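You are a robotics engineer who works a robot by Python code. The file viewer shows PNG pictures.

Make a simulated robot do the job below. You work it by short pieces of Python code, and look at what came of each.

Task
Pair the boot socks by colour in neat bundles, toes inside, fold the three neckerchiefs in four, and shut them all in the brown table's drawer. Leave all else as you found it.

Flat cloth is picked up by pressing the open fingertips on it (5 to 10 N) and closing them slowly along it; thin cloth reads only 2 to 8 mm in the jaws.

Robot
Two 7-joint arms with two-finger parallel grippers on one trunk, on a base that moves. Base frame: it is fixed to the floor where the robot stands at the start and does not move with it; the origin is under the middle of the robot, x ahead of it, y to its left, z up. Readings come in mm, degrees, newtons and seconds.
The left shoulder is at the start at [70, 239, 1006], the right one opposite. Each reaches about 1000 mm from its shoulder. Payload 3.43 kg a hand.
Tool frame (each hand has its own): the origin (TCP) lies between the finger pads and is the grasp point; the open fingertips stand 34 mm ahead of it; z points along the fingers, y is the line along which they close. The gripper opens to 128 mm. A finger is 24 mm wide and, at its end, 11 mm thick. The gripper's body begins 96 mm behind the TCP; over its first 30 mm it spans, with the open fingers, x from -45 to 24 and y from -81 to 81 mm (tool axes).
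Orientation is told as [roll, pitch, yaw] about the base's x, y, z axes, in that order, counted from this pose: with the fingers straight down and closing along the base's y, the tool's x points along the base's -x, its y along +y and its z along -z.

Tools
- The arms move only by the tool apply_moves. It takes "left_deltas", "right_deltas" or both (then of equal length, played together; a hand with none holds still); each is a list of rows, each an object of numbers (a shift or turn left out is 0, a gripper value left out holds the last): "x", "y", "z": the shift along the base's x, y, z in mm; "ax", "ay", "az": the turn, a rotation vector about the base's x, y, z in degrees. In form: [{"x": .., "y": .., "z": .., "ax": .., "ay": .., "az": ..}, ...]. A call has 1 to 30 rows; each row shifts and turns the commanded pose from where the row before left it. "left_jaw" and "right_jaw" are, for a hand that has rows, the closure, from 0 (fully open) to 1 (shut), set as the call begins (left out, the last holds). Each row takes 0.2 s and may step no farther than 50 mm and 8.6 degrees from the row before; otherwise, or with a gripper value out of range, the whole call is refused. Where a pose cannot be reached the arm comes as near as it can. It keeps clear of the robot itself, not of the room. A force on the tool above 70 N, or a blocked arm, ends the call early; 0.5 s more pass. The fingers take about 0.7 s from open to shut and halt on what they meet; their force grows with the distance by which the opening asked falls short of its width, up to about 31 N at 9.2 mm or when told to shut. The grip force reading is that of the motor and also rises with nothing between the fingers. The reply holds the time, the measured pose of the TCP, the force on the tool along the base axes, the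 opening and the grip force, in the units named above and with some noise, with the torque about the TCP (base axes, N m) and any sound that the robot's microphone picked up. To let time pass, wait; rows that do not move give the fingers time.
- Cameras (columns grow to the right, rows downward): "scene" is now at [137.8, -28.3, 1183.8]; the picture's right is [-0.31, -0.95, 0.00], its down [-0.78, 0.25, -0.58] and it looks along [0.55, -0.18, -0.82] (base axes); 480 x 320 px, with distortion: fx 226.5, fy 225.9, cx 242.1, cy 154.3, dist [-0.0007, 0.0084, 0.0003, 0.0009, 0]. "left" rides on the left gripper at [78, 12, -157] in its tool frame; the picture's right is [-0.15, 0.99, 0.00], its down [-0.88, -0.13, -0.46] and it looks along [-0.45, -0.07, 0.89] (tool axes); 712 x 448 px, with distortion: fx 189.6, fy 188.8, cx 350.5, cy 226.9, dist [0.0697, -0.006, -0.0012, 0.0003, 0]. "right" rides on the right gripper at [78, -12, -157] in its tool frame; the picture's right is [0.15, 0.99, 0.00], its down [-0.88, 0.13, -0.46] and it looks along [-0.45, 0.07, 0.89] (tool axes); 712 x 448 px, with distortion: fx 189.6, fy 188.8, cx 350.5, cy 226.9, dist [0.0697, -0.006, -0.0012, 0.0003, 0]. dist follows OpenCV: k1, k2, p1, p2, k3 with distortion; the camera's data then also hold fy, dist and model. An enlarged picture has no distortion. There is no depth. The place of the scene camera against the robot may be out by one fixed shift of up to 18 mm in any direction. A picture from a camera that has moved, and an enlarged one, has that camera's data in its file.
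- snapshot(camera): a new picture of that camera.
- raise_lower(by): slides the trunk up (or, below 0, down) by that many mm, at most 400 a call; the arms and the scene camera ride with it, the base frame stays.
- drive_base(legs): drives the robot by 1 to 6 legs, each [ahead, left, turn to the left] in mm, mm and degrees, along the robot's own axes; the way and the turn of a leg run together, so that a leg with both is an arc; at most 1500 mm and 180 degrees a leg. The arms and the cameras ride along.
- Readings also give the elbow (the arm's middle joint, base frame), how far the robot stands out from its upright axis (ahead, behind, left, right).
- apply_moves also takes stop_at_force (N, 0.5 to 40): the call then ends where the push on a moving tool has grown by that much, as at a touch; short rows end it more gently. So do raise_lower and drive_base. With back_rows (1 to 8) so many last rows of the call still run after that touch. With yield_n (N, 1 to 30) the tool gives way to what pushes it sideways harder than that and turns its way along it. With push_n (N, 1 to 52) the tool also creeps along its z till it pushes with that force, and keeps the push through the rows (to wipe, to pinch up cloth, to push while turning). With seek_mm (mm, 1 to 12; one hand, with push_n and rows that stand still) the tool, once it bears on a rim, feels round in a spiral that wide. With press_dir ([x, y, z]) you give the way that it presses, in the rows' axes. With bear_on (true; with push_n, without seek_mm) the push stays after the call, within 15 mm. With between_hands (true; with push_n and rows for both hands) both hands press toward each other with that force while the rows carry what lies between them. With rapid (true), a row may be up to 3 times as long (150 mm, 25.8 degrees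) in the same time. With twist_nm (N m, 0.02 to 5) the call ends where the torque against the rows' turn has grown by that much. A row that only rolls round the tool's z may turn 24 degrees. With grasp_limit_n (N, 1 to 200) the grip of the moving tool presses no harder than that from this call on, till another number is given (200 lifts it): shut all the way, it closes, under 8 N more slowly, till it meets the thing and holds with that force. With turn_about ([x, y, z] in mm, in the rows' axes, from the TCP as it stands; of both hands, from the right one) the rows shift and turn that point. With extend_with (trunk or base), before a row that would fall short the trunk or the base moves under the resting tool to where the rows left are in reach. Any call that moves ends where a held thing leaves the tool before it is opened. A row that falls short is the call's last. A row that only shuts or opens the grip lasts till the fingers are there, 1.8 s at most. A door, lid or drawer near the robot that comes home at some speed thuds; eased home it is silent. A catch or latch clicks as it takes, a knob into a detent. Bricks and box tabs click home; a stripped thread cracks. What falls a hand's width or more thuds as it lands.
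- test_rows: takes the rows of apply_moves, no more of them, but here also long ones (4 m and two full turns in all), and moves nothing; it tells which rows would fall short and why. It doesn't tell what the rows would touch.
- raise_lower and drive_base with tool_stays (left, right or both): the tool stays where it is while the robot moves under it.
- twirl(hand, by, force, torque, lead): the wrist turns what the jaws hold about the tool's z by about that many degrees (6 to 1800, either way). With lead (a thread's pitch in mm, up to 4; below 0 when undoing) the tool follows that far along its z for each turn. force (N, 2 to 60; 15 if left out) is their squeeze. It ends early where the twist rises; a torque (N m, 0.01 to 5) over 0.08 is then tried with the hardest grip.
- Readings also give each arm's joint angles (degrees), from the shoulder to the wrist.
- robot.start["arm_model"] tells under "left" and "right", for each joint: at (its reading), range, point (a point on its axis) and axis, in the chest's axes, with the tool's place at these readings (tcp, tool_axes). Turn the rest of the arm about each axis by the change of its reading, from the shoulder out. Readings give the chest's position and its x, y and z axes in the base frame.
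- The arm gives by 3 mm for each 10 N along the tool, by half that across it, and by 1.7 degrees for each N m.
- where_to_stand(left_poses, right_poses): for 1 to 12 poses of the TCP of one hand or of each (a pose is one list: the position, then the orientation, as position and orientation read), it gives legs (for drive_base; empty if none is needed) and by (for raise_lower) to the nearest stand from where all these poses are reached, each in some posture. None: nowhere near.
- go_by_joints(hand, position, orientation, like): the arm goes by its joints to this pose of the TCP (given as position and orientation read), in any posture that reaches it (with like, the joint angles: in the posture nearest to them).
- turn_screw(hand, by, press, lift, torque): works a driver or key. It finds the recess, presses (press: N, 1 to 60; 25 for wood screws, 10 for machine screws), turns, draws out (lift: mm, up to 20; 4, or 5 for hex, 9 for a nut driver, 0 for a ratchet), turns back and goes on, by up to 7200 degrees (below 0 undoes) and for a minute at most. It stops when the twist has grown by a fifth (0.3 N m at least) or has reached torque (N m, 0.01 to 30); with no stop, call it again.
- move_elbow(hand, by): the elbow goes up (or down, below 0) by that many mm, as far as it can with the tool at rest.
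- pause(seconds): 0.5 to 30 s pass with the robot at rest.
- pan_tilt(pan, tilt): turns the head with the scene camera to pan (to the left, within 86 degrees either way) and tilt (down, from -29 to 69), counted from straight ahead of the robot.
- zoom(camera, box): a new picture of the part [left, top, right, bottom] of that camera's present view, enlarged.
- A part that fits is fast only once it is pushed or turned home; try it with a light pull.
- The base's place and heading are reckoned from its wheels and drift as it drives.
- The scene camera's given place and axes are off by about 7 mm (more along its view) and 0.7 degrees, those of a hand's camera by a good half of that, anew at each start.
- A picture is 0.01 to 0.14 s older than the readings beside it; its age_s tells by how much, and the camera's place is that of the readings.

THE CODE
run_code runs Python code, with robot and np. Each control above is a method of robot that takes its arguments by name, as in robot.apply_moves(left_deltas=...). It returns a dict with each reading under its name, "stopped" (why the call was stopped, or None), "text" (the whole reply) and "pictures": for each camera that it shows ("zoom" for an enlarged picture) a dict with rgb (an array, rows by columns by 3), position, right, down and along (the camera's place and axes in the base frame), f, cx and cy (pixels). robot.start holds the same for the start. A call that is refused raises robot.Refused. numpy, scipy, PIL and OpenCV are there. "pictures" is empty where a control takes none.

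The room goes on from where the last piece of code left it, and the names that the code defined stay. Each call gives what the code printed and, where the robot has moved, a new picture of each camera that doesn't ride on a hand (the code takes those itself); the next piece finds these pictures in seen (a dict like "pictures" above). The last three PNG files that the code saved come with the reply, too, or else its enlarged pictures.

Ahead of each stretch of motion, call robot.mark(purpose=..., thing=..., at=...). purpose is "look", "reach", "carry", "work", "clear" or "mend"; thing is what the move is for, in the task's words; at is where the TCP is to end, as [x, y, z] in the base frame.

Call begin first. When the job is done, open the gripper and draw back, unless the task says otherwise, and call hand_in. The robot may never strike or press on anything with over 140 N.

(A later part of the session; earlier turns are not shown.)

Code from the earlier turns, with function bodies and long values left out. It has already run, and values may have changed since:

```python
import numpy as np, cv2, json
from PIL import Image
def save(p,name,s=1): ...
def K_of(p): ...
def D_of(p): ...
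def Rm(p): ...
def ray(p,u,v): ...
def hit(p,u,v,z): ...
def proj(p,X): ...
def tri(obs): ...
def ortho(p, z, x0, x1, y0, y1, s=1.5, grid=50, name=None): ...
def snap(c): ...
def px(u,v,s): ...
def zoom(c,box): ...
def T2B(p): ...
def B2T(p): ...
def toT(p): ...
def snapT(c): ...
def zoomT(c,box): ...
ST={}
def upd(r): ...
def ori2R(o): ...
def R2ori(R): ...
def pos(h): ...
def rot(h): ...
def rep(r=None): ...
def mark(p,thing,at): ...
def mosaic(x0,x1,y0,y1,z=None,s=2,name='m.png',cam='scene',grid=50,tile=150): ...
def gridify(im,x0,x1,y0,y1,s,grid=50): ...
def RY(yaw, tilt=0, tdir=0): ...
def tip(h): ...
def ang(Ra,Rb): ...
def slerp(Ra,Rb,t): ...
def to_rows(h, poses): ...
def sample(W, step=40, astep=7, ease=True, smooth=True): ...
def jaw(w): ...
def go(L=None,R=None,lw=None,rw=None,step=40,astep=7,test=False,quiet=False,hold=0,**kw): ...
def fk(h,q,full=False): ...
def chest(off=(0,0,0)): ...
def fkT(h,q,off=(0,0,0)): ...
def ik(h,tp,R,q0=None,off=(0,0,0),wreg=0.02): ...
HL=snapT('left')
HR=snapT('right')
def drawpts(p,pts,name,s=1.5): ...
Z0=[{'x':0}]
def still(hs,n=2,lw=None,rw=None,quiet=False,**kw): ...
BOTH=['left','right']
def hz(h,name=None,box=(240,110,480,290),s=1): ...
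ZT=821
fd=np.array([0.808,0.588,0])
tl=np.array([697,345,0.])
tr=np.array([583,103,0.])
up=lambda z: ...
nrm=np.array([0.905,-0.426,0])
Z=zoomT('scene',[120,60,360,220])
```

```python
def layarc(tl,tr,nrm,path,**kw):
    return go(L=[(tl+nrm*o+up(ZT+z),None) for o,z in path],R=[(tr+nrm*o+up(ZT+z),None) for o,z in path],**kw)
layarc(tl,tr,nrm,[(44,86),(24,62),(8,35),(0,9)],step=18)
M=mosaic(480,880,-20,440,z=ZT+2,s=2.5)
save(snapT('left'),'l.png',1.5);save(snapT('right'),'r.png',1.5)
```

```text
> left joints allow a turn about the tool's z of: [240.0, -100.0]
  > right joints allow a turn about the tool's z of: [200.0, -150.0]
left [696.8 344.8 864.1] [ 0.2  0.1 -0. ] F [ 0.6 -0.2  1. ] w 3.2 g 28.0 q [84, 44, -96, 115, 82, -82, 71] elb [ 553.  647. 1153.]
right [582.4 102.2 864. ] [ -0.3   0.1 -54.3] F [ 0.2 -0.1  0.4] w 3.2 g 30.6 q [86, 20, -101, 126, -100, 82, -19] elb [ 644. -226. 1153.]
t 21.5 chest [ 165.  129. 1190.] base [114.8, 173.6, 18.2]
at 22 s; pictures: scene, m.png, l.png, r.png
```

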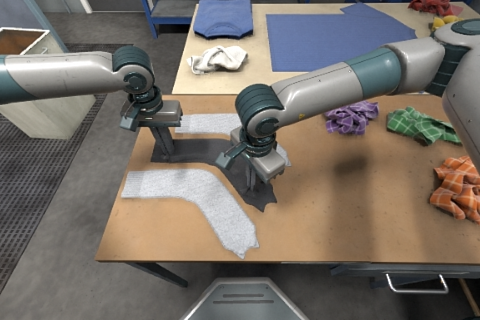

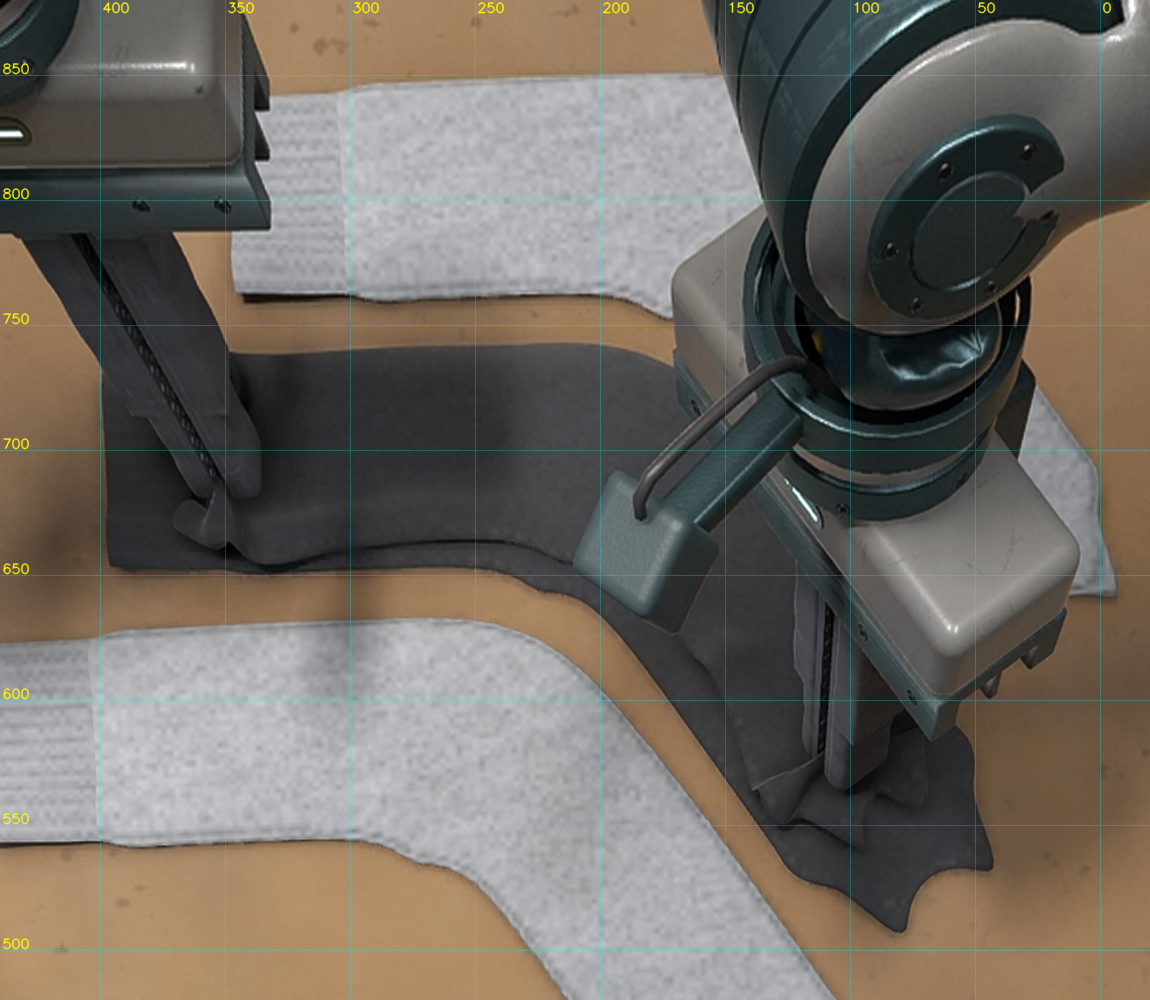

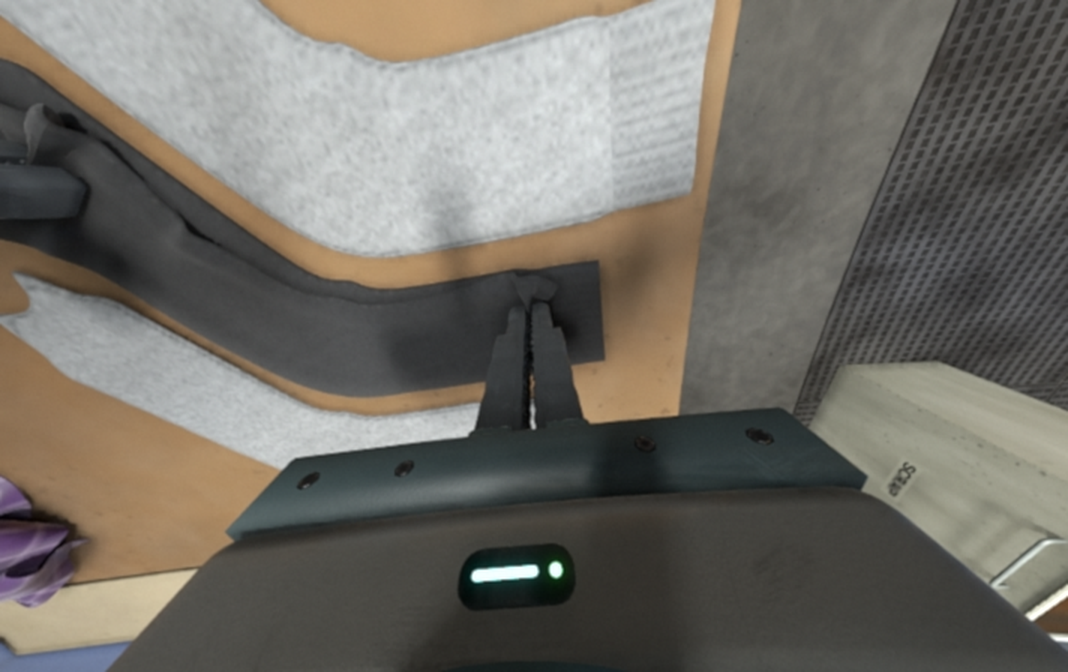

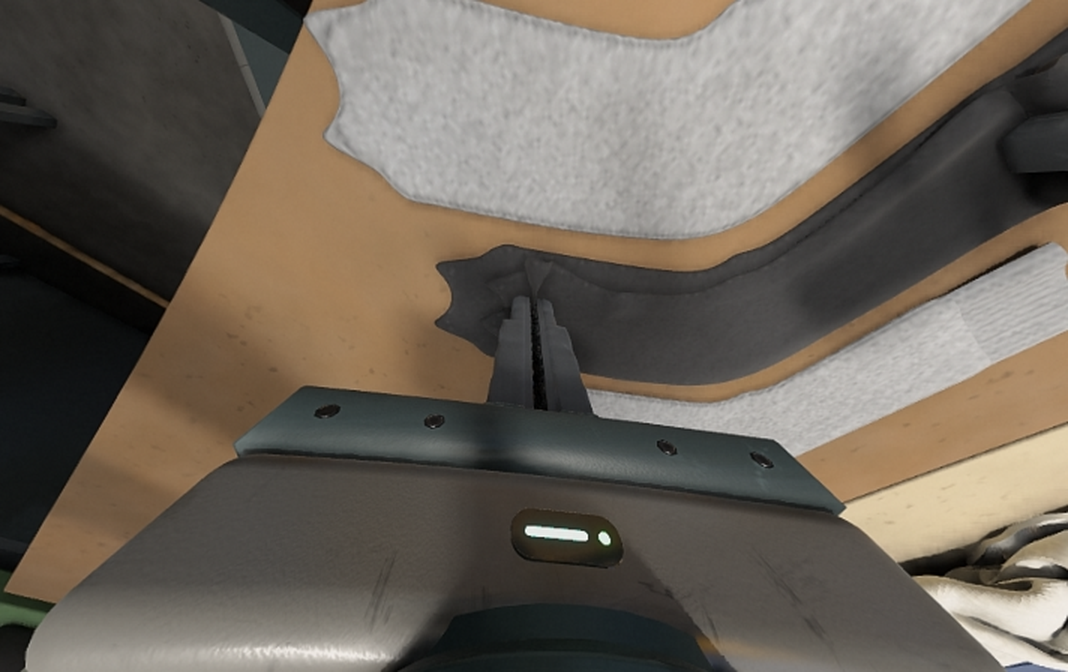

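```python
rep(robot.snapshot(camera='scene'))
mark('clear','dark boot socks',[697,364,900])
go(L=[([697,352,828],None),([697,363,828],None)],R=[(tr-fd*7+up(828),None),(tr-fd*18+up(828),None)],lw=42,rw=42,step=7,quiet=True,hold=1)
mark('reach','near light boot sock',[588,418,866])
go(L=[([690,368,875],None),([600,412,870],None),([588,417,833],None)],R=[([562,95,875],None),([470,136,870],None),([457,141,833],None)],step=35)
M=mosaic(380,880,-20,480,z=ZT-3,s=2.2)
save(snapT('left'),'l.png',1.5);save(snapT('right'),'r.png',1.5)
```

```text
> taken
left [696.8 344.8 864.1] [ 0.2  0.1 -0. ] F [ 0.6 -0.2  1. ] w 3.2 g 28.0 q [84, 44, -96, 115, 82, -82, 71] elb [ 553.  647. 1153.]
right [582.4 102.2 864. ] [ -0.3   0.1 -54.3] F [ 0.2 -0.1  0.4] w 3.2 g 30.6 q [86, 20, -101, 126, -100, 82, -19] elb [ 644. -226. 1153.]
t 21.5 chest [ 165.  129. 1190.] base [114.8, 173.6, 18.2]
  > left joints allow a turn about the tool's z of: [250.0, -100.0]
  > right joints allow a turn about the tool's z of: [170.0, -180.0]
left [588.  416.9 867. ] [ 0.2  0.1 -0. ] F [0.1 0.5 0.5] w 42.5 g 0.0 q [83, 60, -98, 134, 78, -83, 74] elb [ 463.  726. 1156.]
right [456.6 141.2 866.9] [ -0.2   0.  -54.3] F [ 0.9 -0.5 -0.2] w 42.5 g 0.1 q [83, 7, -102, 138, -104, 86, 7] elb [ 657. -128. 1133.]
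t 24.7 chest [ 164.  130. 1190.] base [114.8, 173.5, 18.2]
at 25 s; pictures: scene, m.png, l.png, r.png
```

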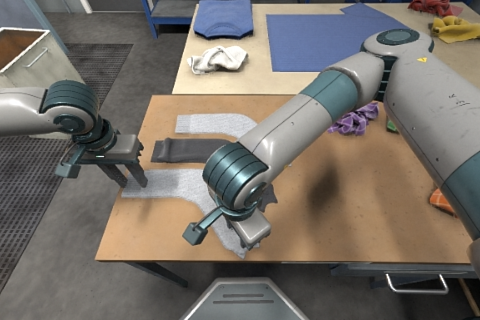

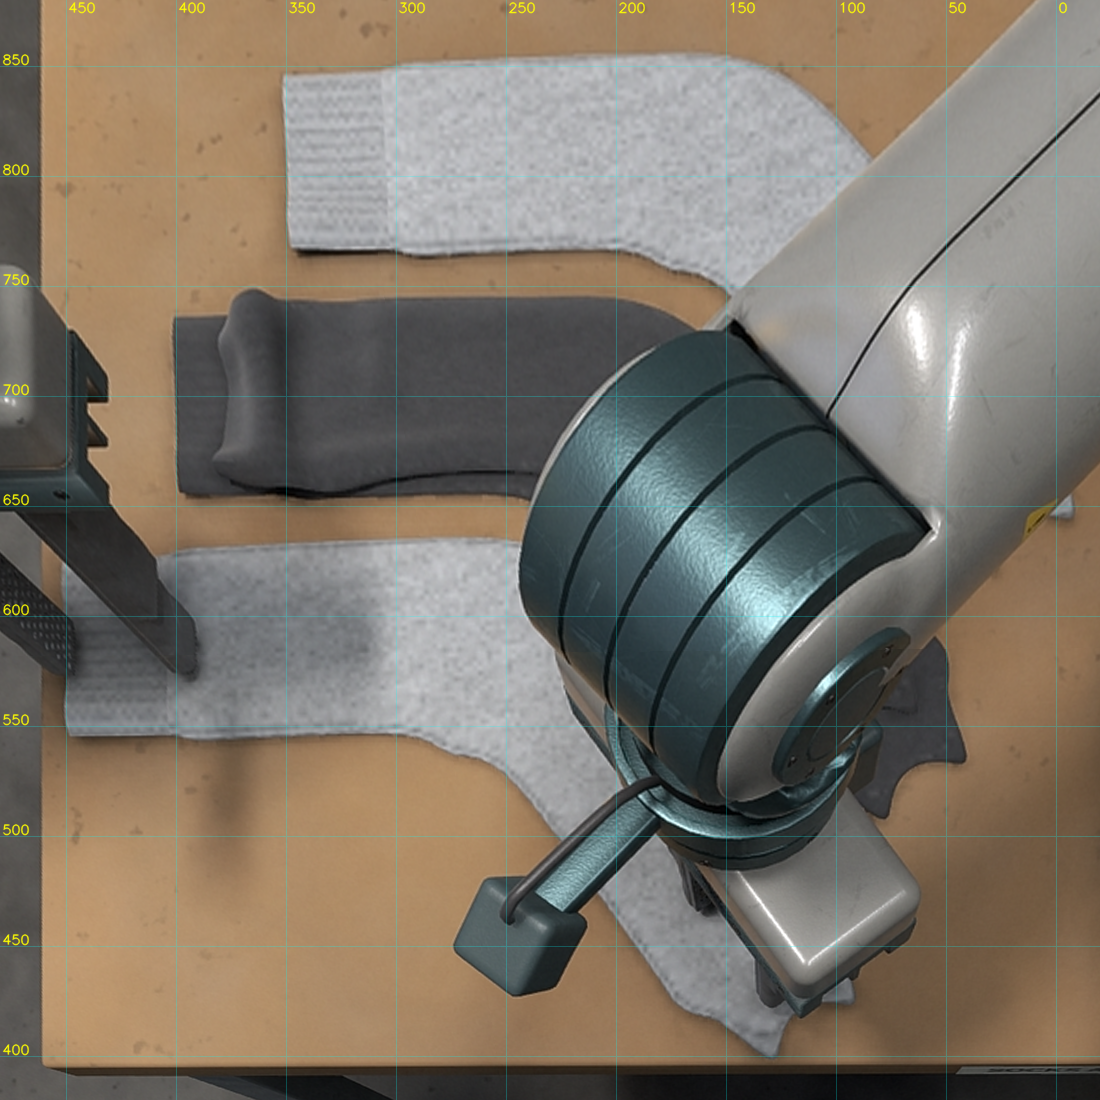

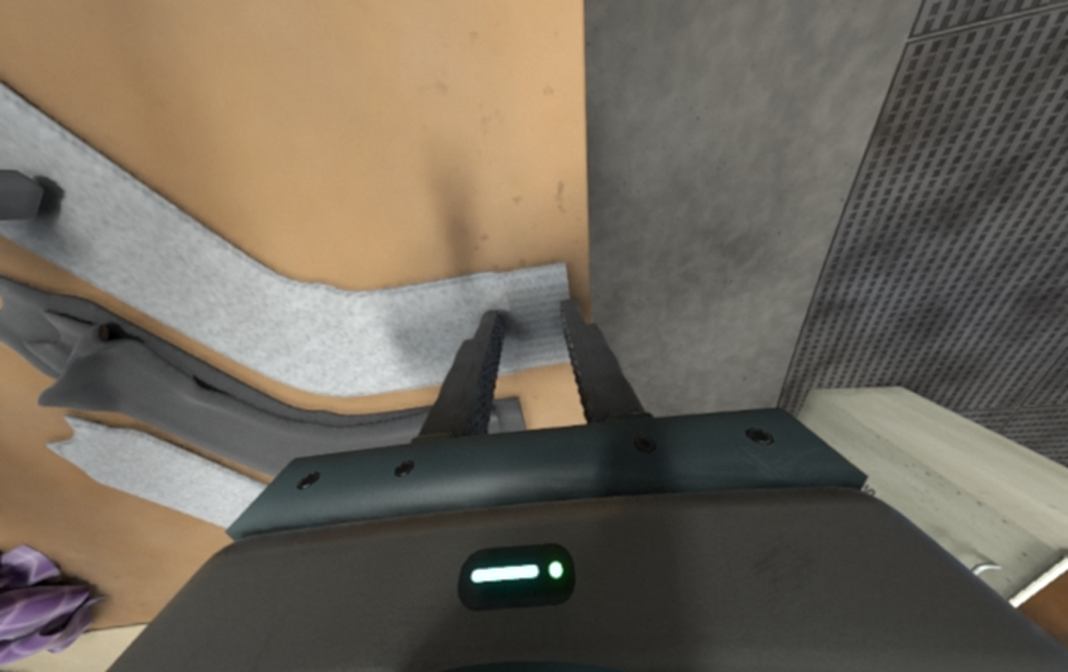

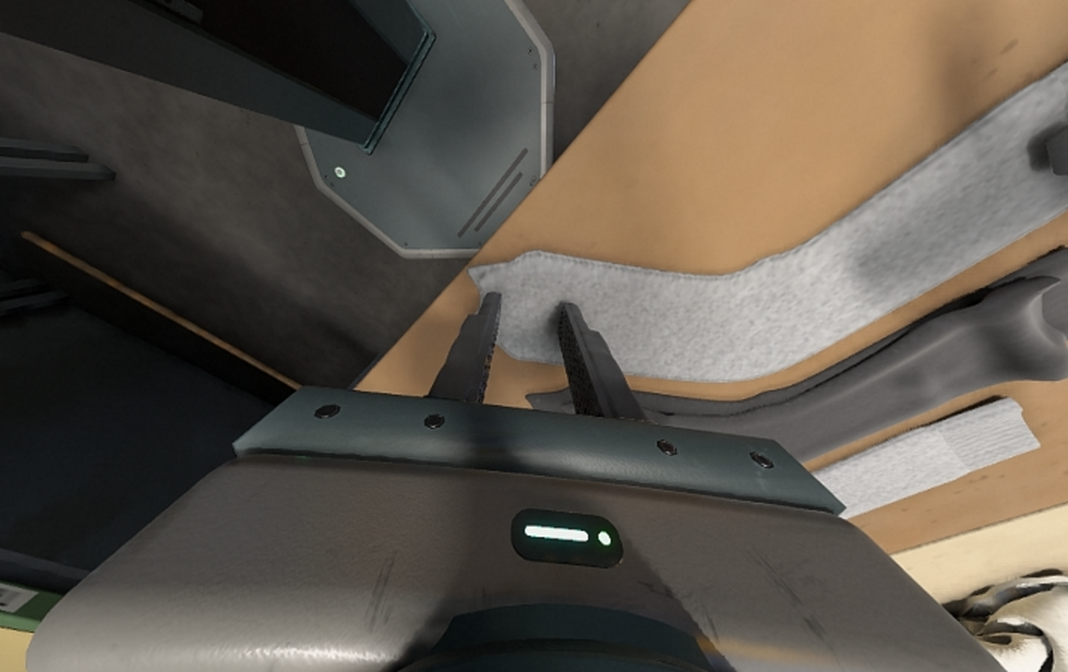

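```python
go(L=[([588,417,824],None)],R=[([457,141,824],None)],push_n=7,hold=3,quiet=True)
print(tip('left'),tip('right'),ST['left_force'],ST['right_force'])
still(BOTH,5,lw=0,rw=0,push_n=7,grasp_limit_n=25)
assert ST['left_width']>1.5 and ST['right_width']>1.5
tl=np.array([810,297,0.]);tr=np.array([694.4,51.2,0.])
mark('carry','near light boot sock',[810,297,860])
a=np.array([588,398,0.]);b=np.array([472.4,152.2,0])
go(L=[(a+up(885),None),(a+nrm*40+up(950),None),(tl+nrm*55+up(950),None),(tl+nrm*55+up(925),None)],R=[(b+up(885),None),(b+nrm*40+up(950),None),(tr+nrm*55+up(950),None),(tr+nrm*55+up(925),None)],step=30)
Z=zoomT('scene',[120,60,360,220]);save(Z,'z.png',2)
save(snapT('left'),'l.png',1.5);save(snapT('right'),'r.png',1.5)
```

```text
[587.61788438 416.83512285 822.40020714] [456.85299962 141.14666114 822.50005178] [-2.0, 1.7, 10.6] [0.7, -1.0, 10.6]
  > left joints allow a turn about the tool's z of: [250.0, -100.0]
  > right joints allow a turn about the tool's z of: [170.0, -200.0]
left [588.3 416.5 856.7] [-0.2 -0.1  0.3] F [-0.2 -0.9  6.1] w 3.2 g 31.0 q [82, 60, -98, 133, 76, -82, 74] elb [ 462.  726. 1150.]
right [457.5 141.9 856.7] [  0.1   0.2 -54.3] F [0.6 0.3 7.5] w 3.2 g 29.9 q [82, 7, -103, 138, -106, 86, 6] elb [ 655. -131. 1124.]
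t 28.2 chest [ 163.  130. 1190.] base [114.8, 173.6, 18.2]
  > left joints allow a turn about the tool's z of: [220.0, -120.0]
  > right joints allow a turn about the tool's z of: [220.0, -120.0]
left [860.  273.3 956.3] [0.  0.  0.4] F [0.2 0.5 0.8] w 3.2 g 30.4 q [91, 25, -90, 79, 90, -90, 54] elb [ 628.  525. 1195.]
right [744.9  27.7 956.5] [ -0.1   0.2 -54.3] F [ 0.4 -0.5  0.7] w 3.2 g 30.1 q [91, 29, -91, 104, -89, 90, -50] elb [ 622. -290. 1197.]
t 32.8 chest [ 166.  128. 1189.] base [114.8, 173.6, 18.2]
at 33 s; pictures: scene, z.png, l.png, r.png
```

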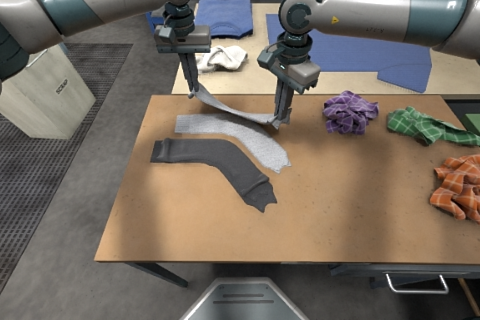

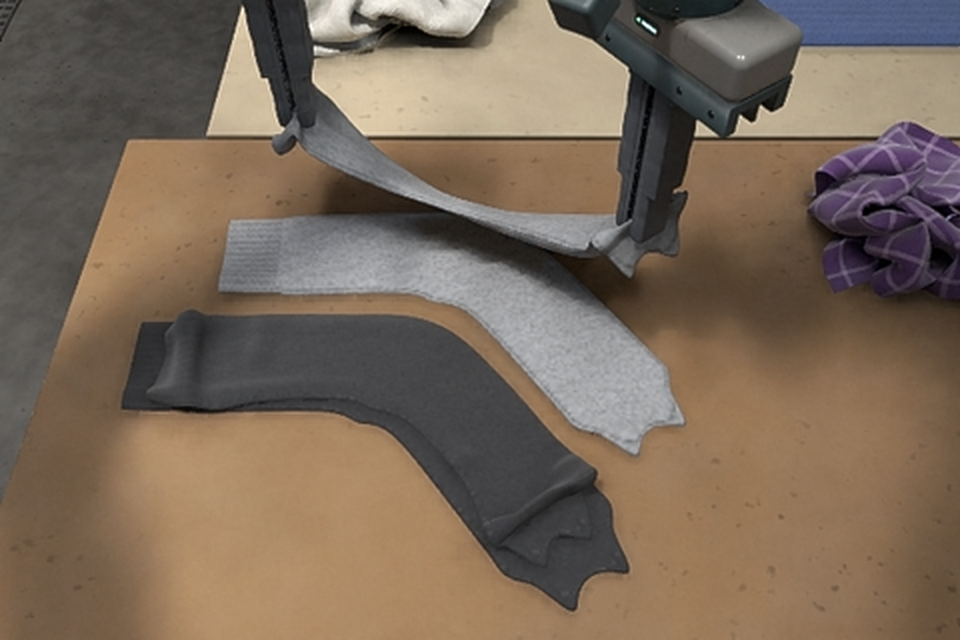

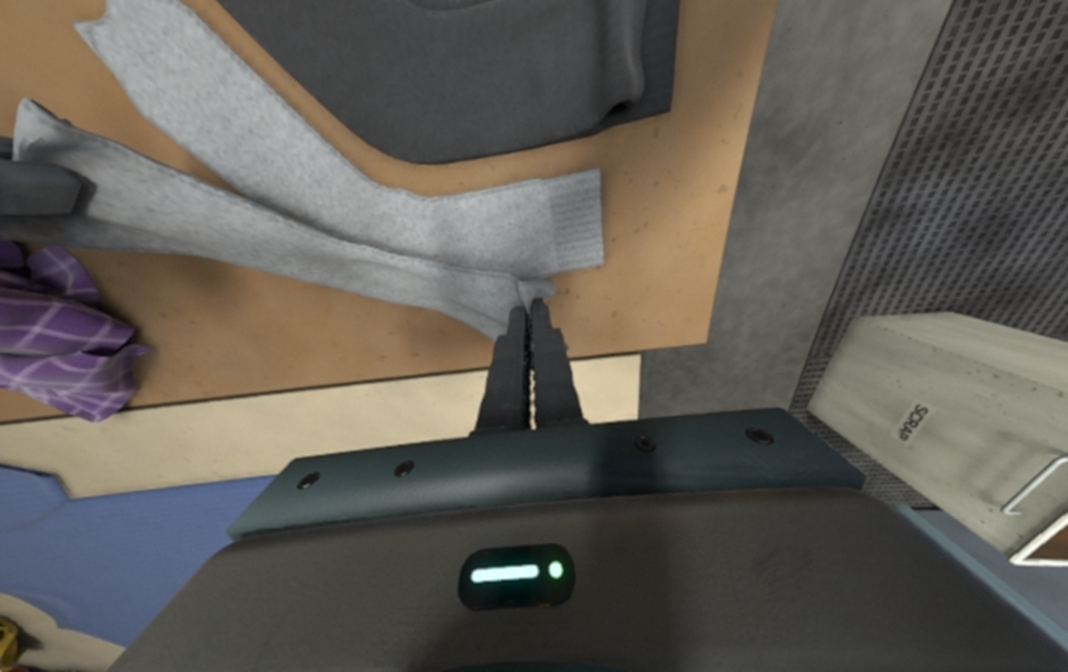

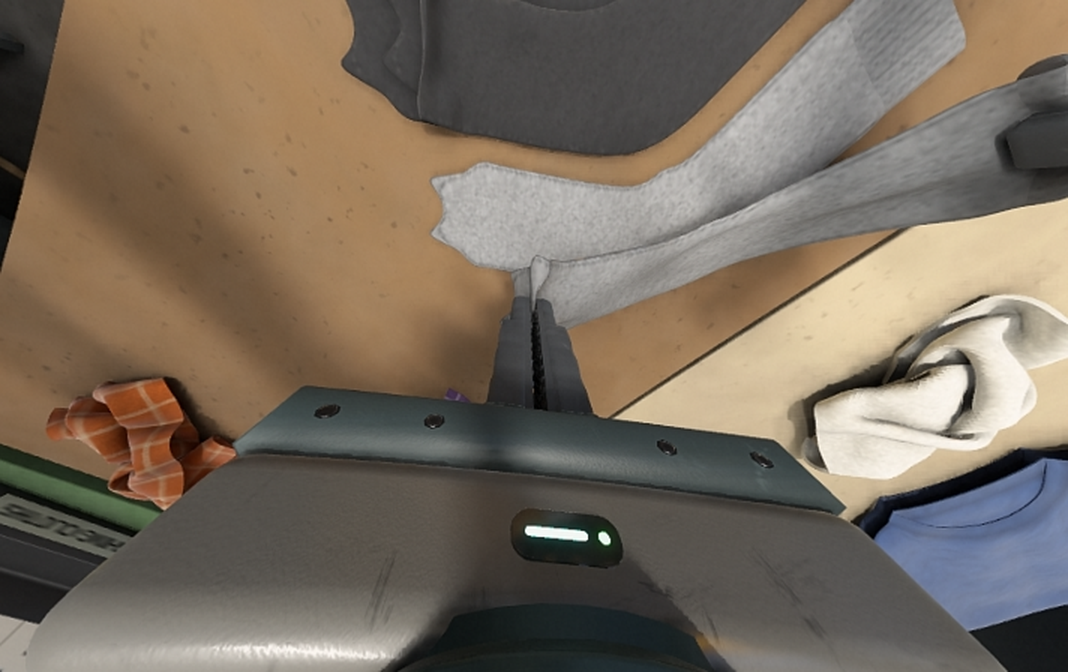

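```python
layarc(tl,tr,nrm,[(38,86),(18,62),(4,35),(-1,7)],step=18,quiet=True)
go(L=[(tl+[0,3,825],None)],R=[(tr-fd*3+up(825),None)],push_n=3,hold=2)
print(tip('left'),tip('right'))
zl,zr=tip('left')[2],tip('right')[2]
go(L=[(tl+[0,19,zl],None)],R=[(tr-fd*19+up(zr),None)],lw=44,rw=44,step=9,hold=1,push_n=3)
hz('left','l.png');hz('right','r.png');
M=mosaic(480,900,-40,440,z=ZT-3,s=2.2)
```

```text
> left joints allow a turn about the tool's z of: [230.0, -110.0]
  > right joints allow a turn about the tool's z of: [220.0, -130.0]
left [810.3 300.3 859.4] [-0.1  0.1 -0.1] F [ 0.  -0.5  2. ] w 3.2 g 31.2 q [83, 32, -94, 90, 84, -83, 59] elb [ 605.  568. 1144.]
right [692.1  49.2 859.5] [  0.    0.2 -54.3] F [0.5 1.2 3.2] w 3.2 g 30.0 q [83, 28, -95, 111, -99, 84, -42] elb [ 623. -282. 1137.]
t 35.9 chest [ 165.  129. 1191.] base [114.8, 173.6, 18.2]
[810.22191842 300.21590768 825.40010357] [691.99852686  49.28940804 825.50020714]
  > left joints allow a turn about the tool's z of: [230.0, -110.0]
  > right joints allow a turn about the tool's z of: [220.0, -130.0]
left [810.  315.  859.1] [-0.2  0.1 -0.1] F [-0.5 -2.3  3.7] w 43.9 g 0.0 q [83, 33, -94, 91, 84, -82, 57] elb [ 599.  580. 1144.]
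right [679.4  40.2 859.7] [  0.1   0.3 -54.2] F [2.  0.8 2.3] w 44.3 g 0.0 q [82, 30, -95, 114, -100, 84, -40] elb [ 617. -292. 1137.]
t 37.0 chest [ 165.  128. 1191.] base [114.8, 173.6, 18.2]
at 37 s; pictures: scene, l.png, r.png, m.png
```

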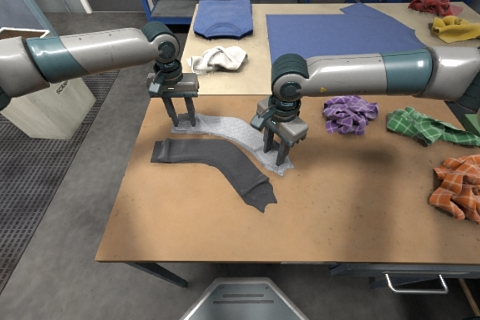

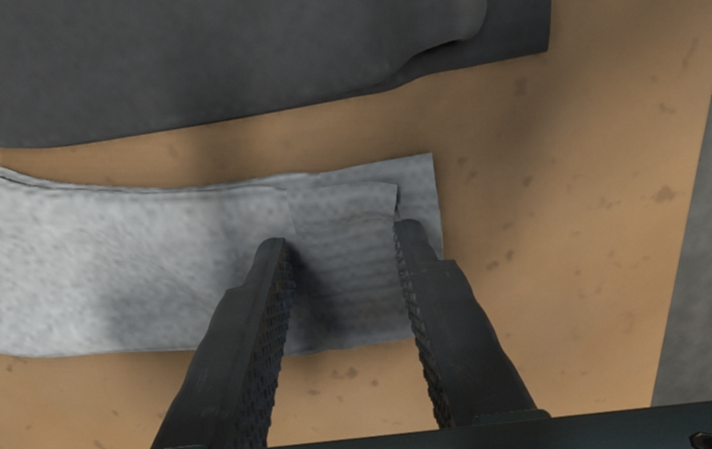

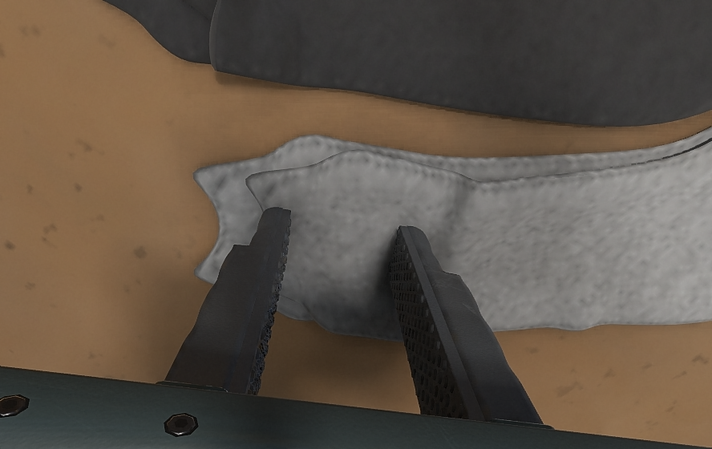

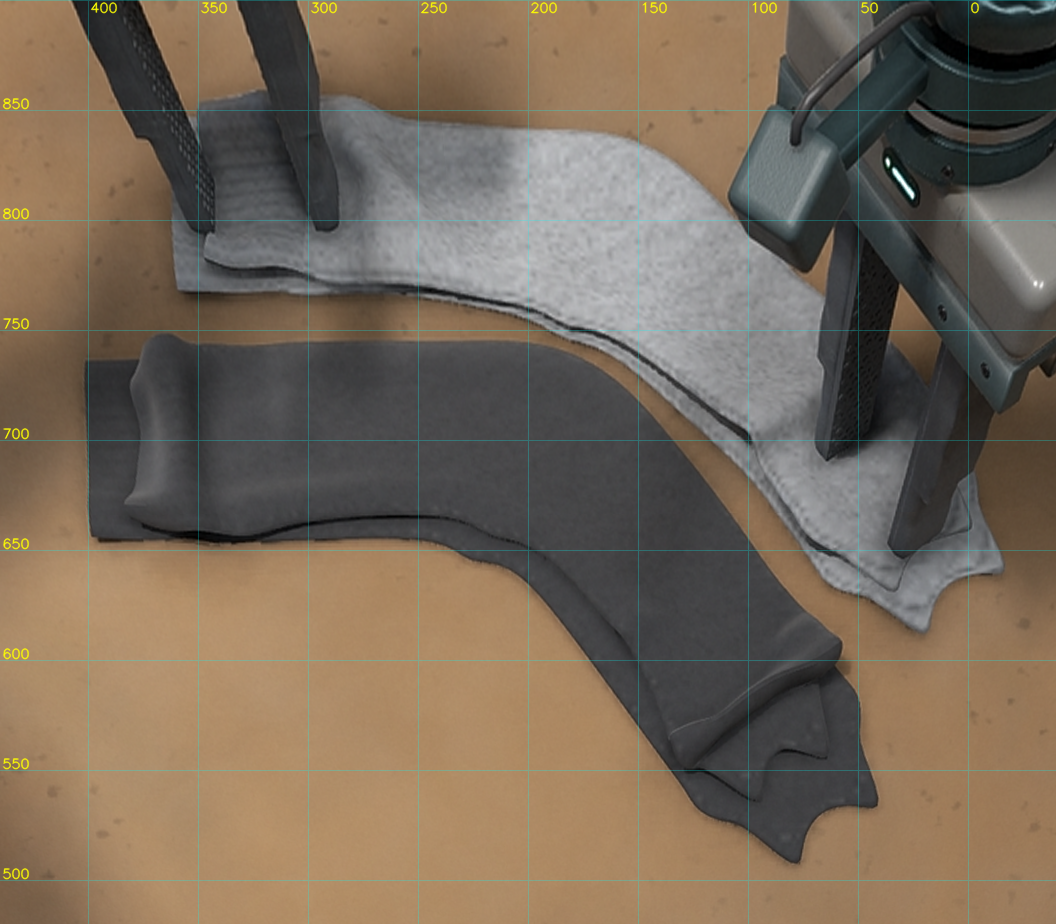

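```python
import time
def pinch(hs,n=5,f=7,lim=25):
    # hands stand a few mm over the cloth
    a={}
    for h in hs: a['L' if h=='left' else 'R']=[(tip(h)*[1,1,0]+up(min(tip(h)[2],ZT+5)),None)]
    go(**a,push_n=f,hold=3,quiet=True)
    print('touch',[(tip(h).round(1),ST[h+'_force'][2]) for h in hs])
    return still(hs,n,lw=0 if 'left' in hs else None,rw=0 if 'right' in hs else None,push_n=f,grasp_limit_n=lim)
mark('reach','toes of the light boot socks',[660,26,858])
go(L=[([810,318,850],None),([790,400,890],None)],R=[([679,40,838],None),([660,26,834],None)],rw=38,step=25,quiet=True)
pinch(['right'])
hz('right','r.png');
M=mosaic(480,900,-40,440,z=ZT-3,s=2.2)
```

```text
touch [(array([659.7,  25.9, 824.5]), 9.1)]
  > right joints allow a turn about the tool's z of: [220.0, -130.0]
left [790.  401.5 923.3] [-0.1  0.1 -0.1] F [ 0.4 -1.  -0.2] w 44.3 g 0.0 q [89, 44, -92, 97, 89, -87, 52] elb [ 554.  647. 1179.]
right [660.   26.3 858.7] [  0.2   0.4 -54.2] F [0.1 1.  6.8] w 5.0 g 30.3 q [82, 32, -95, 119, -100, 84, -38] elb [ 609. -309. 1132.]
t 42.6 chest [ 165.  129. 1185.] base [114.8, 173.6, 18.2]
at 43 s; pictures: scene, r.png, m.png
```

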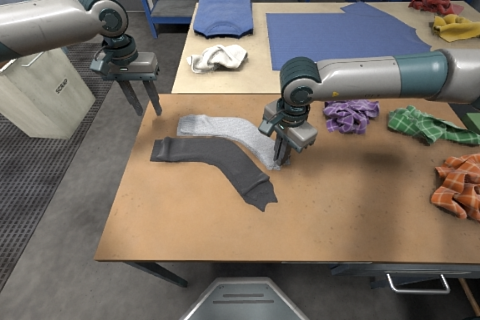

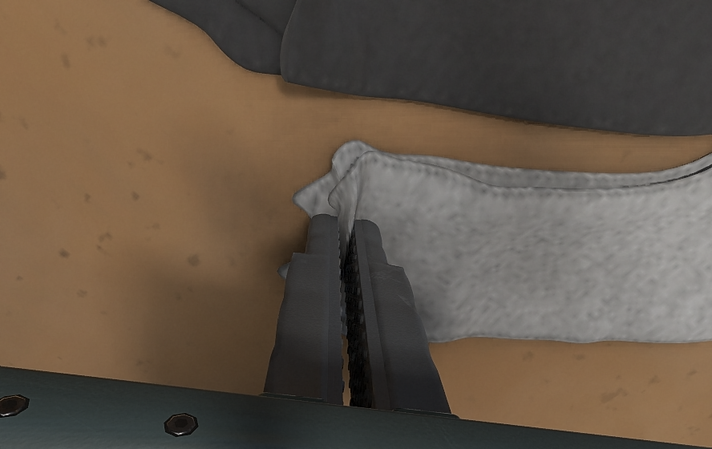

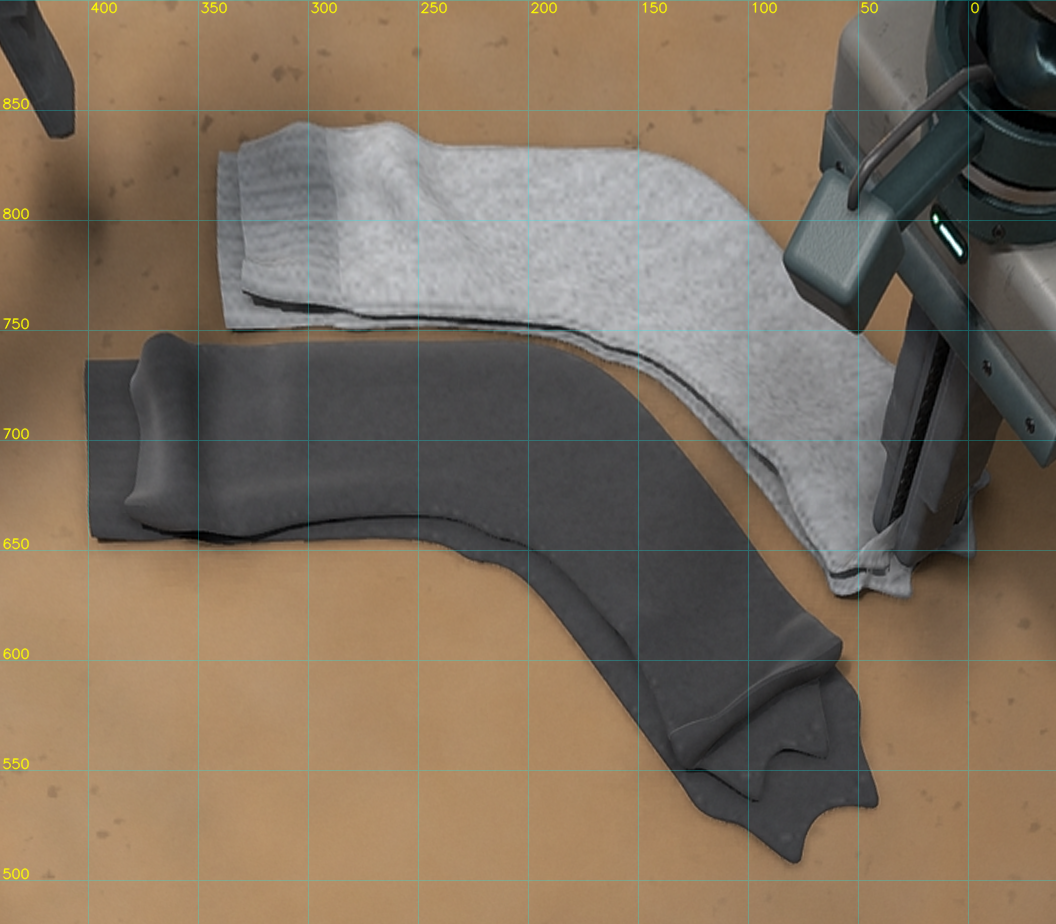

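```python
def unit(a): return np.array([np.cos(np.radians(a)),np.sin(np.radians(a)),0.])
def foldpath(p0,p1,yaw0,yaw1,tilt,h,z1,n=6,t0=0):
    p0=np.array([p0[0],p0[1],0.]);p1=np.array([p1[0],p1[1],0.]); d=p1-p0; hd=np.degrees(np.arctan2(d[1],d[0]))
    W=[]
    for i in range(1,n+1):
        t=i/n; s=0.5*t+0.5*(1-np.cos(np.pi*t))/2
        z=ZT+3+(h-3)*np.sin(np.pi*t)**0.9+(z1-3)*t**2 if i<n else ZT+z1
        W.append((p0+d*s+up(z),RY(yaw0+(yaw1-yaw0)*t,t0+(tilt-t0)*min(1,t*1.15),hd+180)))
    return W
mark('work','toes of the light boot socks',[745,92,865])
W=foldpath(tip('right'),[728,79],-54,-48,42,42,16)
go(R=W,test=True)
go(R=W,step=18,astep=6)
hz('right','r.png',box=(200,80,520,300));
Z=zoomT('scene',[170,90,320,190]);save(Z,'z.png',2)
save(snapT('left'),'l.png',1.5)
```

```text
8 rows: every row is in reach
  > right joints allow a turn about the tool's z of: [260.0, -90.0]
left [789.9 401.6 923.5] [-0.1  0.1 -0.1] F [ 0.9 -0.9  0.8] w 44.3 g 0.0 q [89, 44, -92, 97, 89, -87, 52] elb [ 554.  647. 1180.]
right [745.6  93.1 860.5] [-42.1   2.7 -49. ] F [ 1.6 -0.4  0.4] w 4.3 g 28.8 q [88, -4, -116, 52, -64, 109, -78] elb [ 656.  -50. 1154.]
t 44.9 chest [ 165.  130. 1185.] base [114.8, 173.5, 18.2]
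at 45 s; pictures: scene, r.png, z.png, l.png
```

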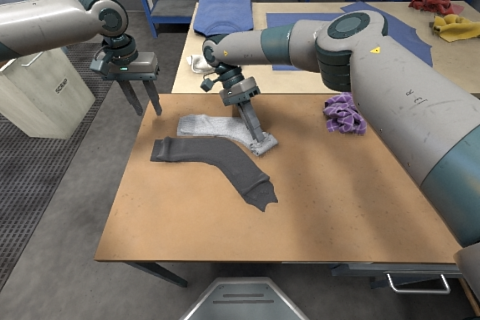

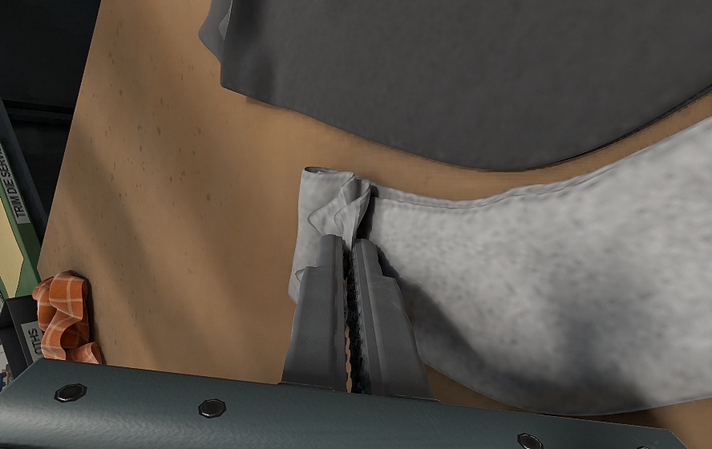

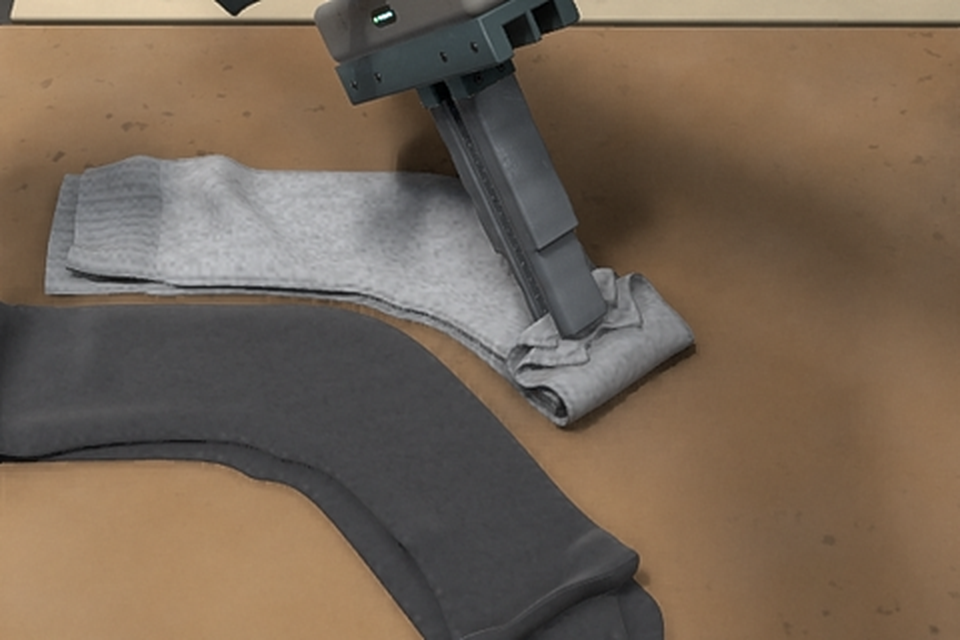

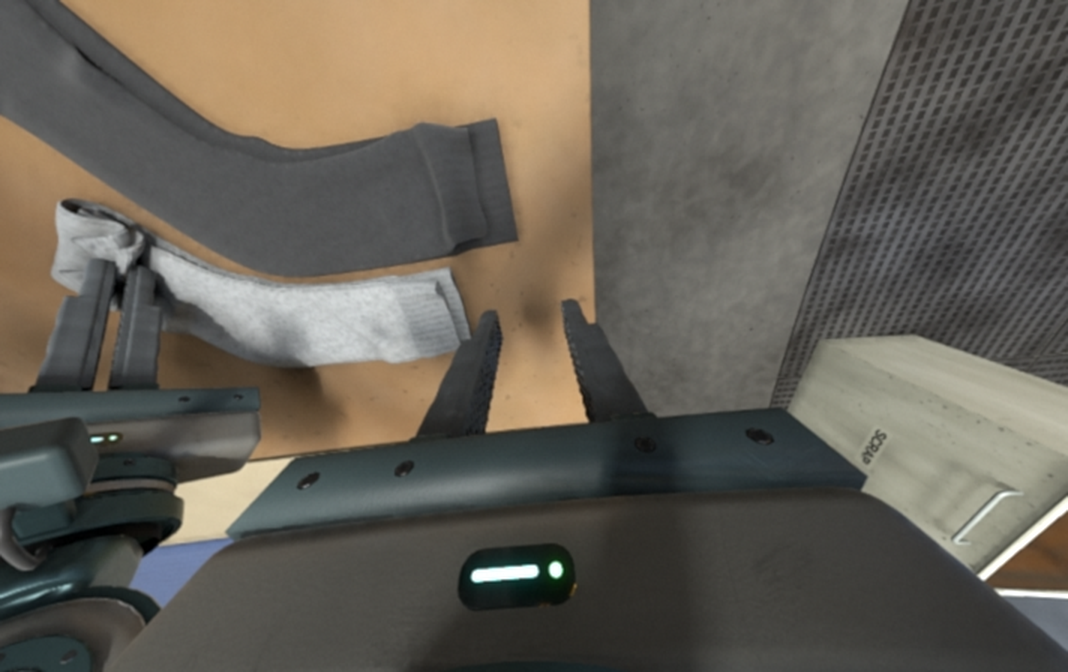

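```python
d=unit(42); t0=tip('right')*[1,1,0]
mark('clear','toes of the light boot socks',[770,115,900])
go(R=[(t0+d*6+up(ZT+19),RY(-48,30,222)),(t0+d*30+up(ZT+15),RY(-48,20,222)),(t0+d*52+up(ZT+17),RY(-48,15,222)),(t0+d*55+up(ZT+60),RY(-50,5,222))],rw=18,step=14,astep=6)
hz('right','r.png',box=(200,80,520,300));
Z=zoomT('scene',[170,90,320,190]);save(Z,'z.png',2)
M=mosaic(480,900,-40,440,z=ZT-3,s=2.2)
```

```text
> right joints allow a turn about the tool's z of: [250.0, -110.0]
left [790.1 401.8 923.2] [-0.1  0.1 -0.1] F [0.3 0.2 0.6] w 44.3 g 0.1 q [89, 44, -92, 97, 89, -87, 52] elb [ 554.  647. 1180.]
right [770.8 116.1 913.8] [ -5.1  -0.1 -49.8] F [ 0.3  0.  -0.7] w 17.6 g 0.1 q [99, 13, -109, 88, -78, 78, -58] elb [ 654. -172. 1241.]
t 48.3 chest [ 166.  129. 1185.] base [114.8, 173.6, 18.2]
at 48 s; pictures: scene, r.png, z.png, m.png
```

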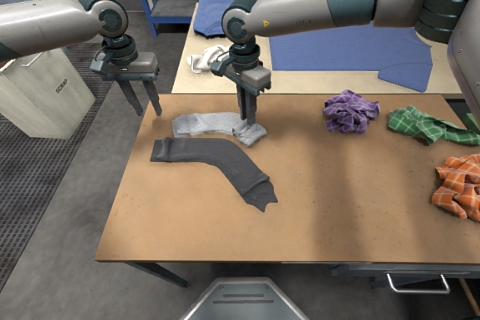

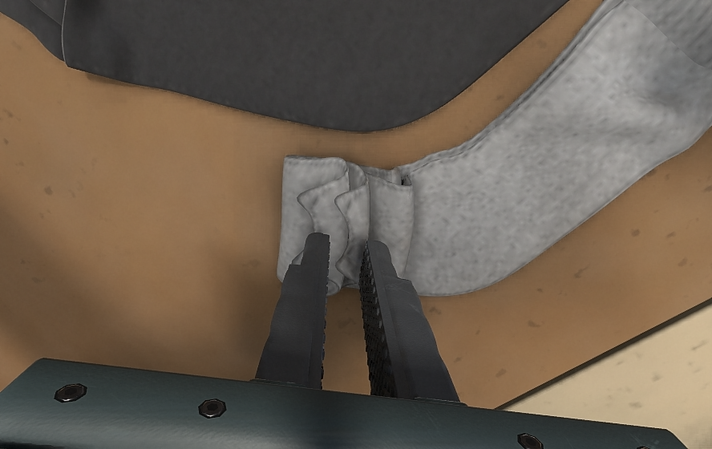

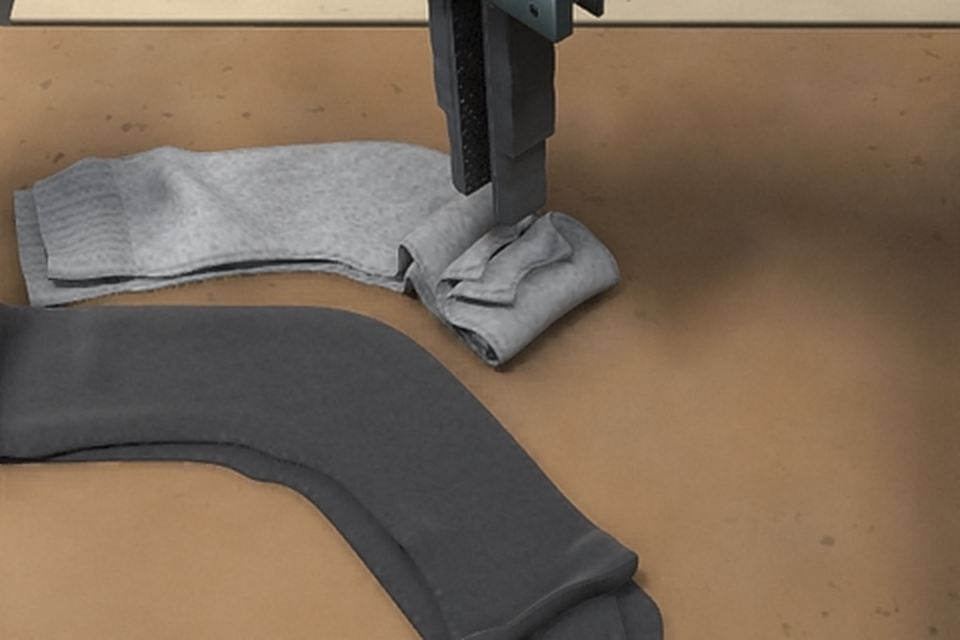

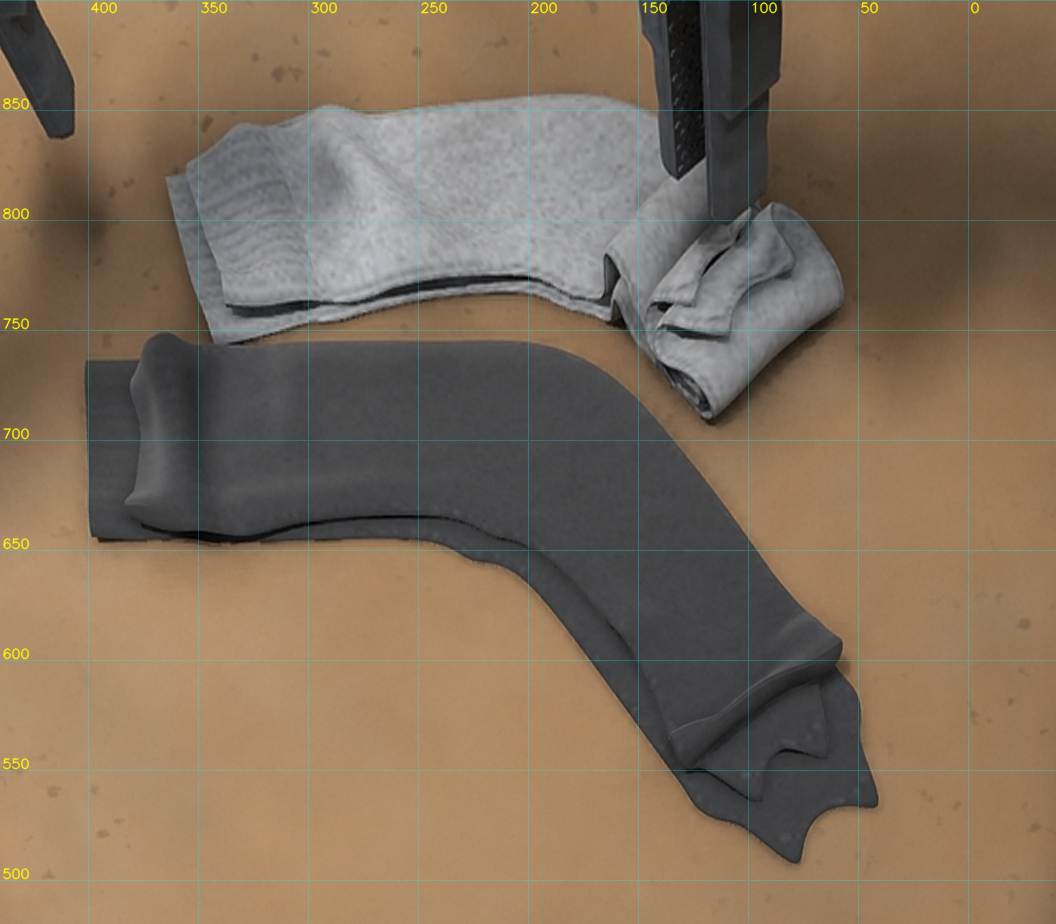

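```python
for p,uv,ref in [(HL,(556,264),(881,298)),(HL,(644,201),(850,353)),(HL,(649,3),(770,350)),(HR,(459,265),(733,-22)),(HR,(456,324),(758,-58)),(HR,(343,24),(622,28)),(HR,(358,143),(647,-8))]:
    X=hit(p,*px(*uv,1.5),823); print(X.round(1),(X[:2]-ref).round(1))
def fingers(h):
    R=rot(h);t=tip(h);w=ST[h+'_width']/2
    return np.array([t+R@np.array([sx*12,sy*(w+k),0]) for sy in(-1,1) for k in (0,11) for sx in(-1,1)])
S=snapT('scene'); ims=[]
for h in BOTH:
    c=proj(S,[tip(h)])[0]; q=zoomT('scene',[c[0]-30,c[1]-25,c[0]+30,c[1]+15]); ims.append(drawpts(q,fingers(h),None,1.5))
Image.fromarray(np.concatenate(ims,1)).save('a.png')
ims=[]
for h in BOTH:
    q=zoomT(h,[290,160,410,240]); ims.append(drawpts(q,fingers(h),None,1))
Image.fromarray(np.concatenate(ims,1)).save('b.png')
```

```text
[883.9 295.5 823. ] [ 2.9 -2.5]
[854.5 352.6 823. ] [ 4.5 -0.4]
[773.1 349.1 823. ] [ 3.1 -0.9]
[732.3 -17.2 823. ] [-0.7  4.8]
[758.5 -54.3 823. ] [0.5 3.7]
[624.8  33.6 823. ] [2.8 5.6]
[651.2  -3.6 823. ] [4.2 4.4]
at 48 s; pictures: a.png, b.png
```

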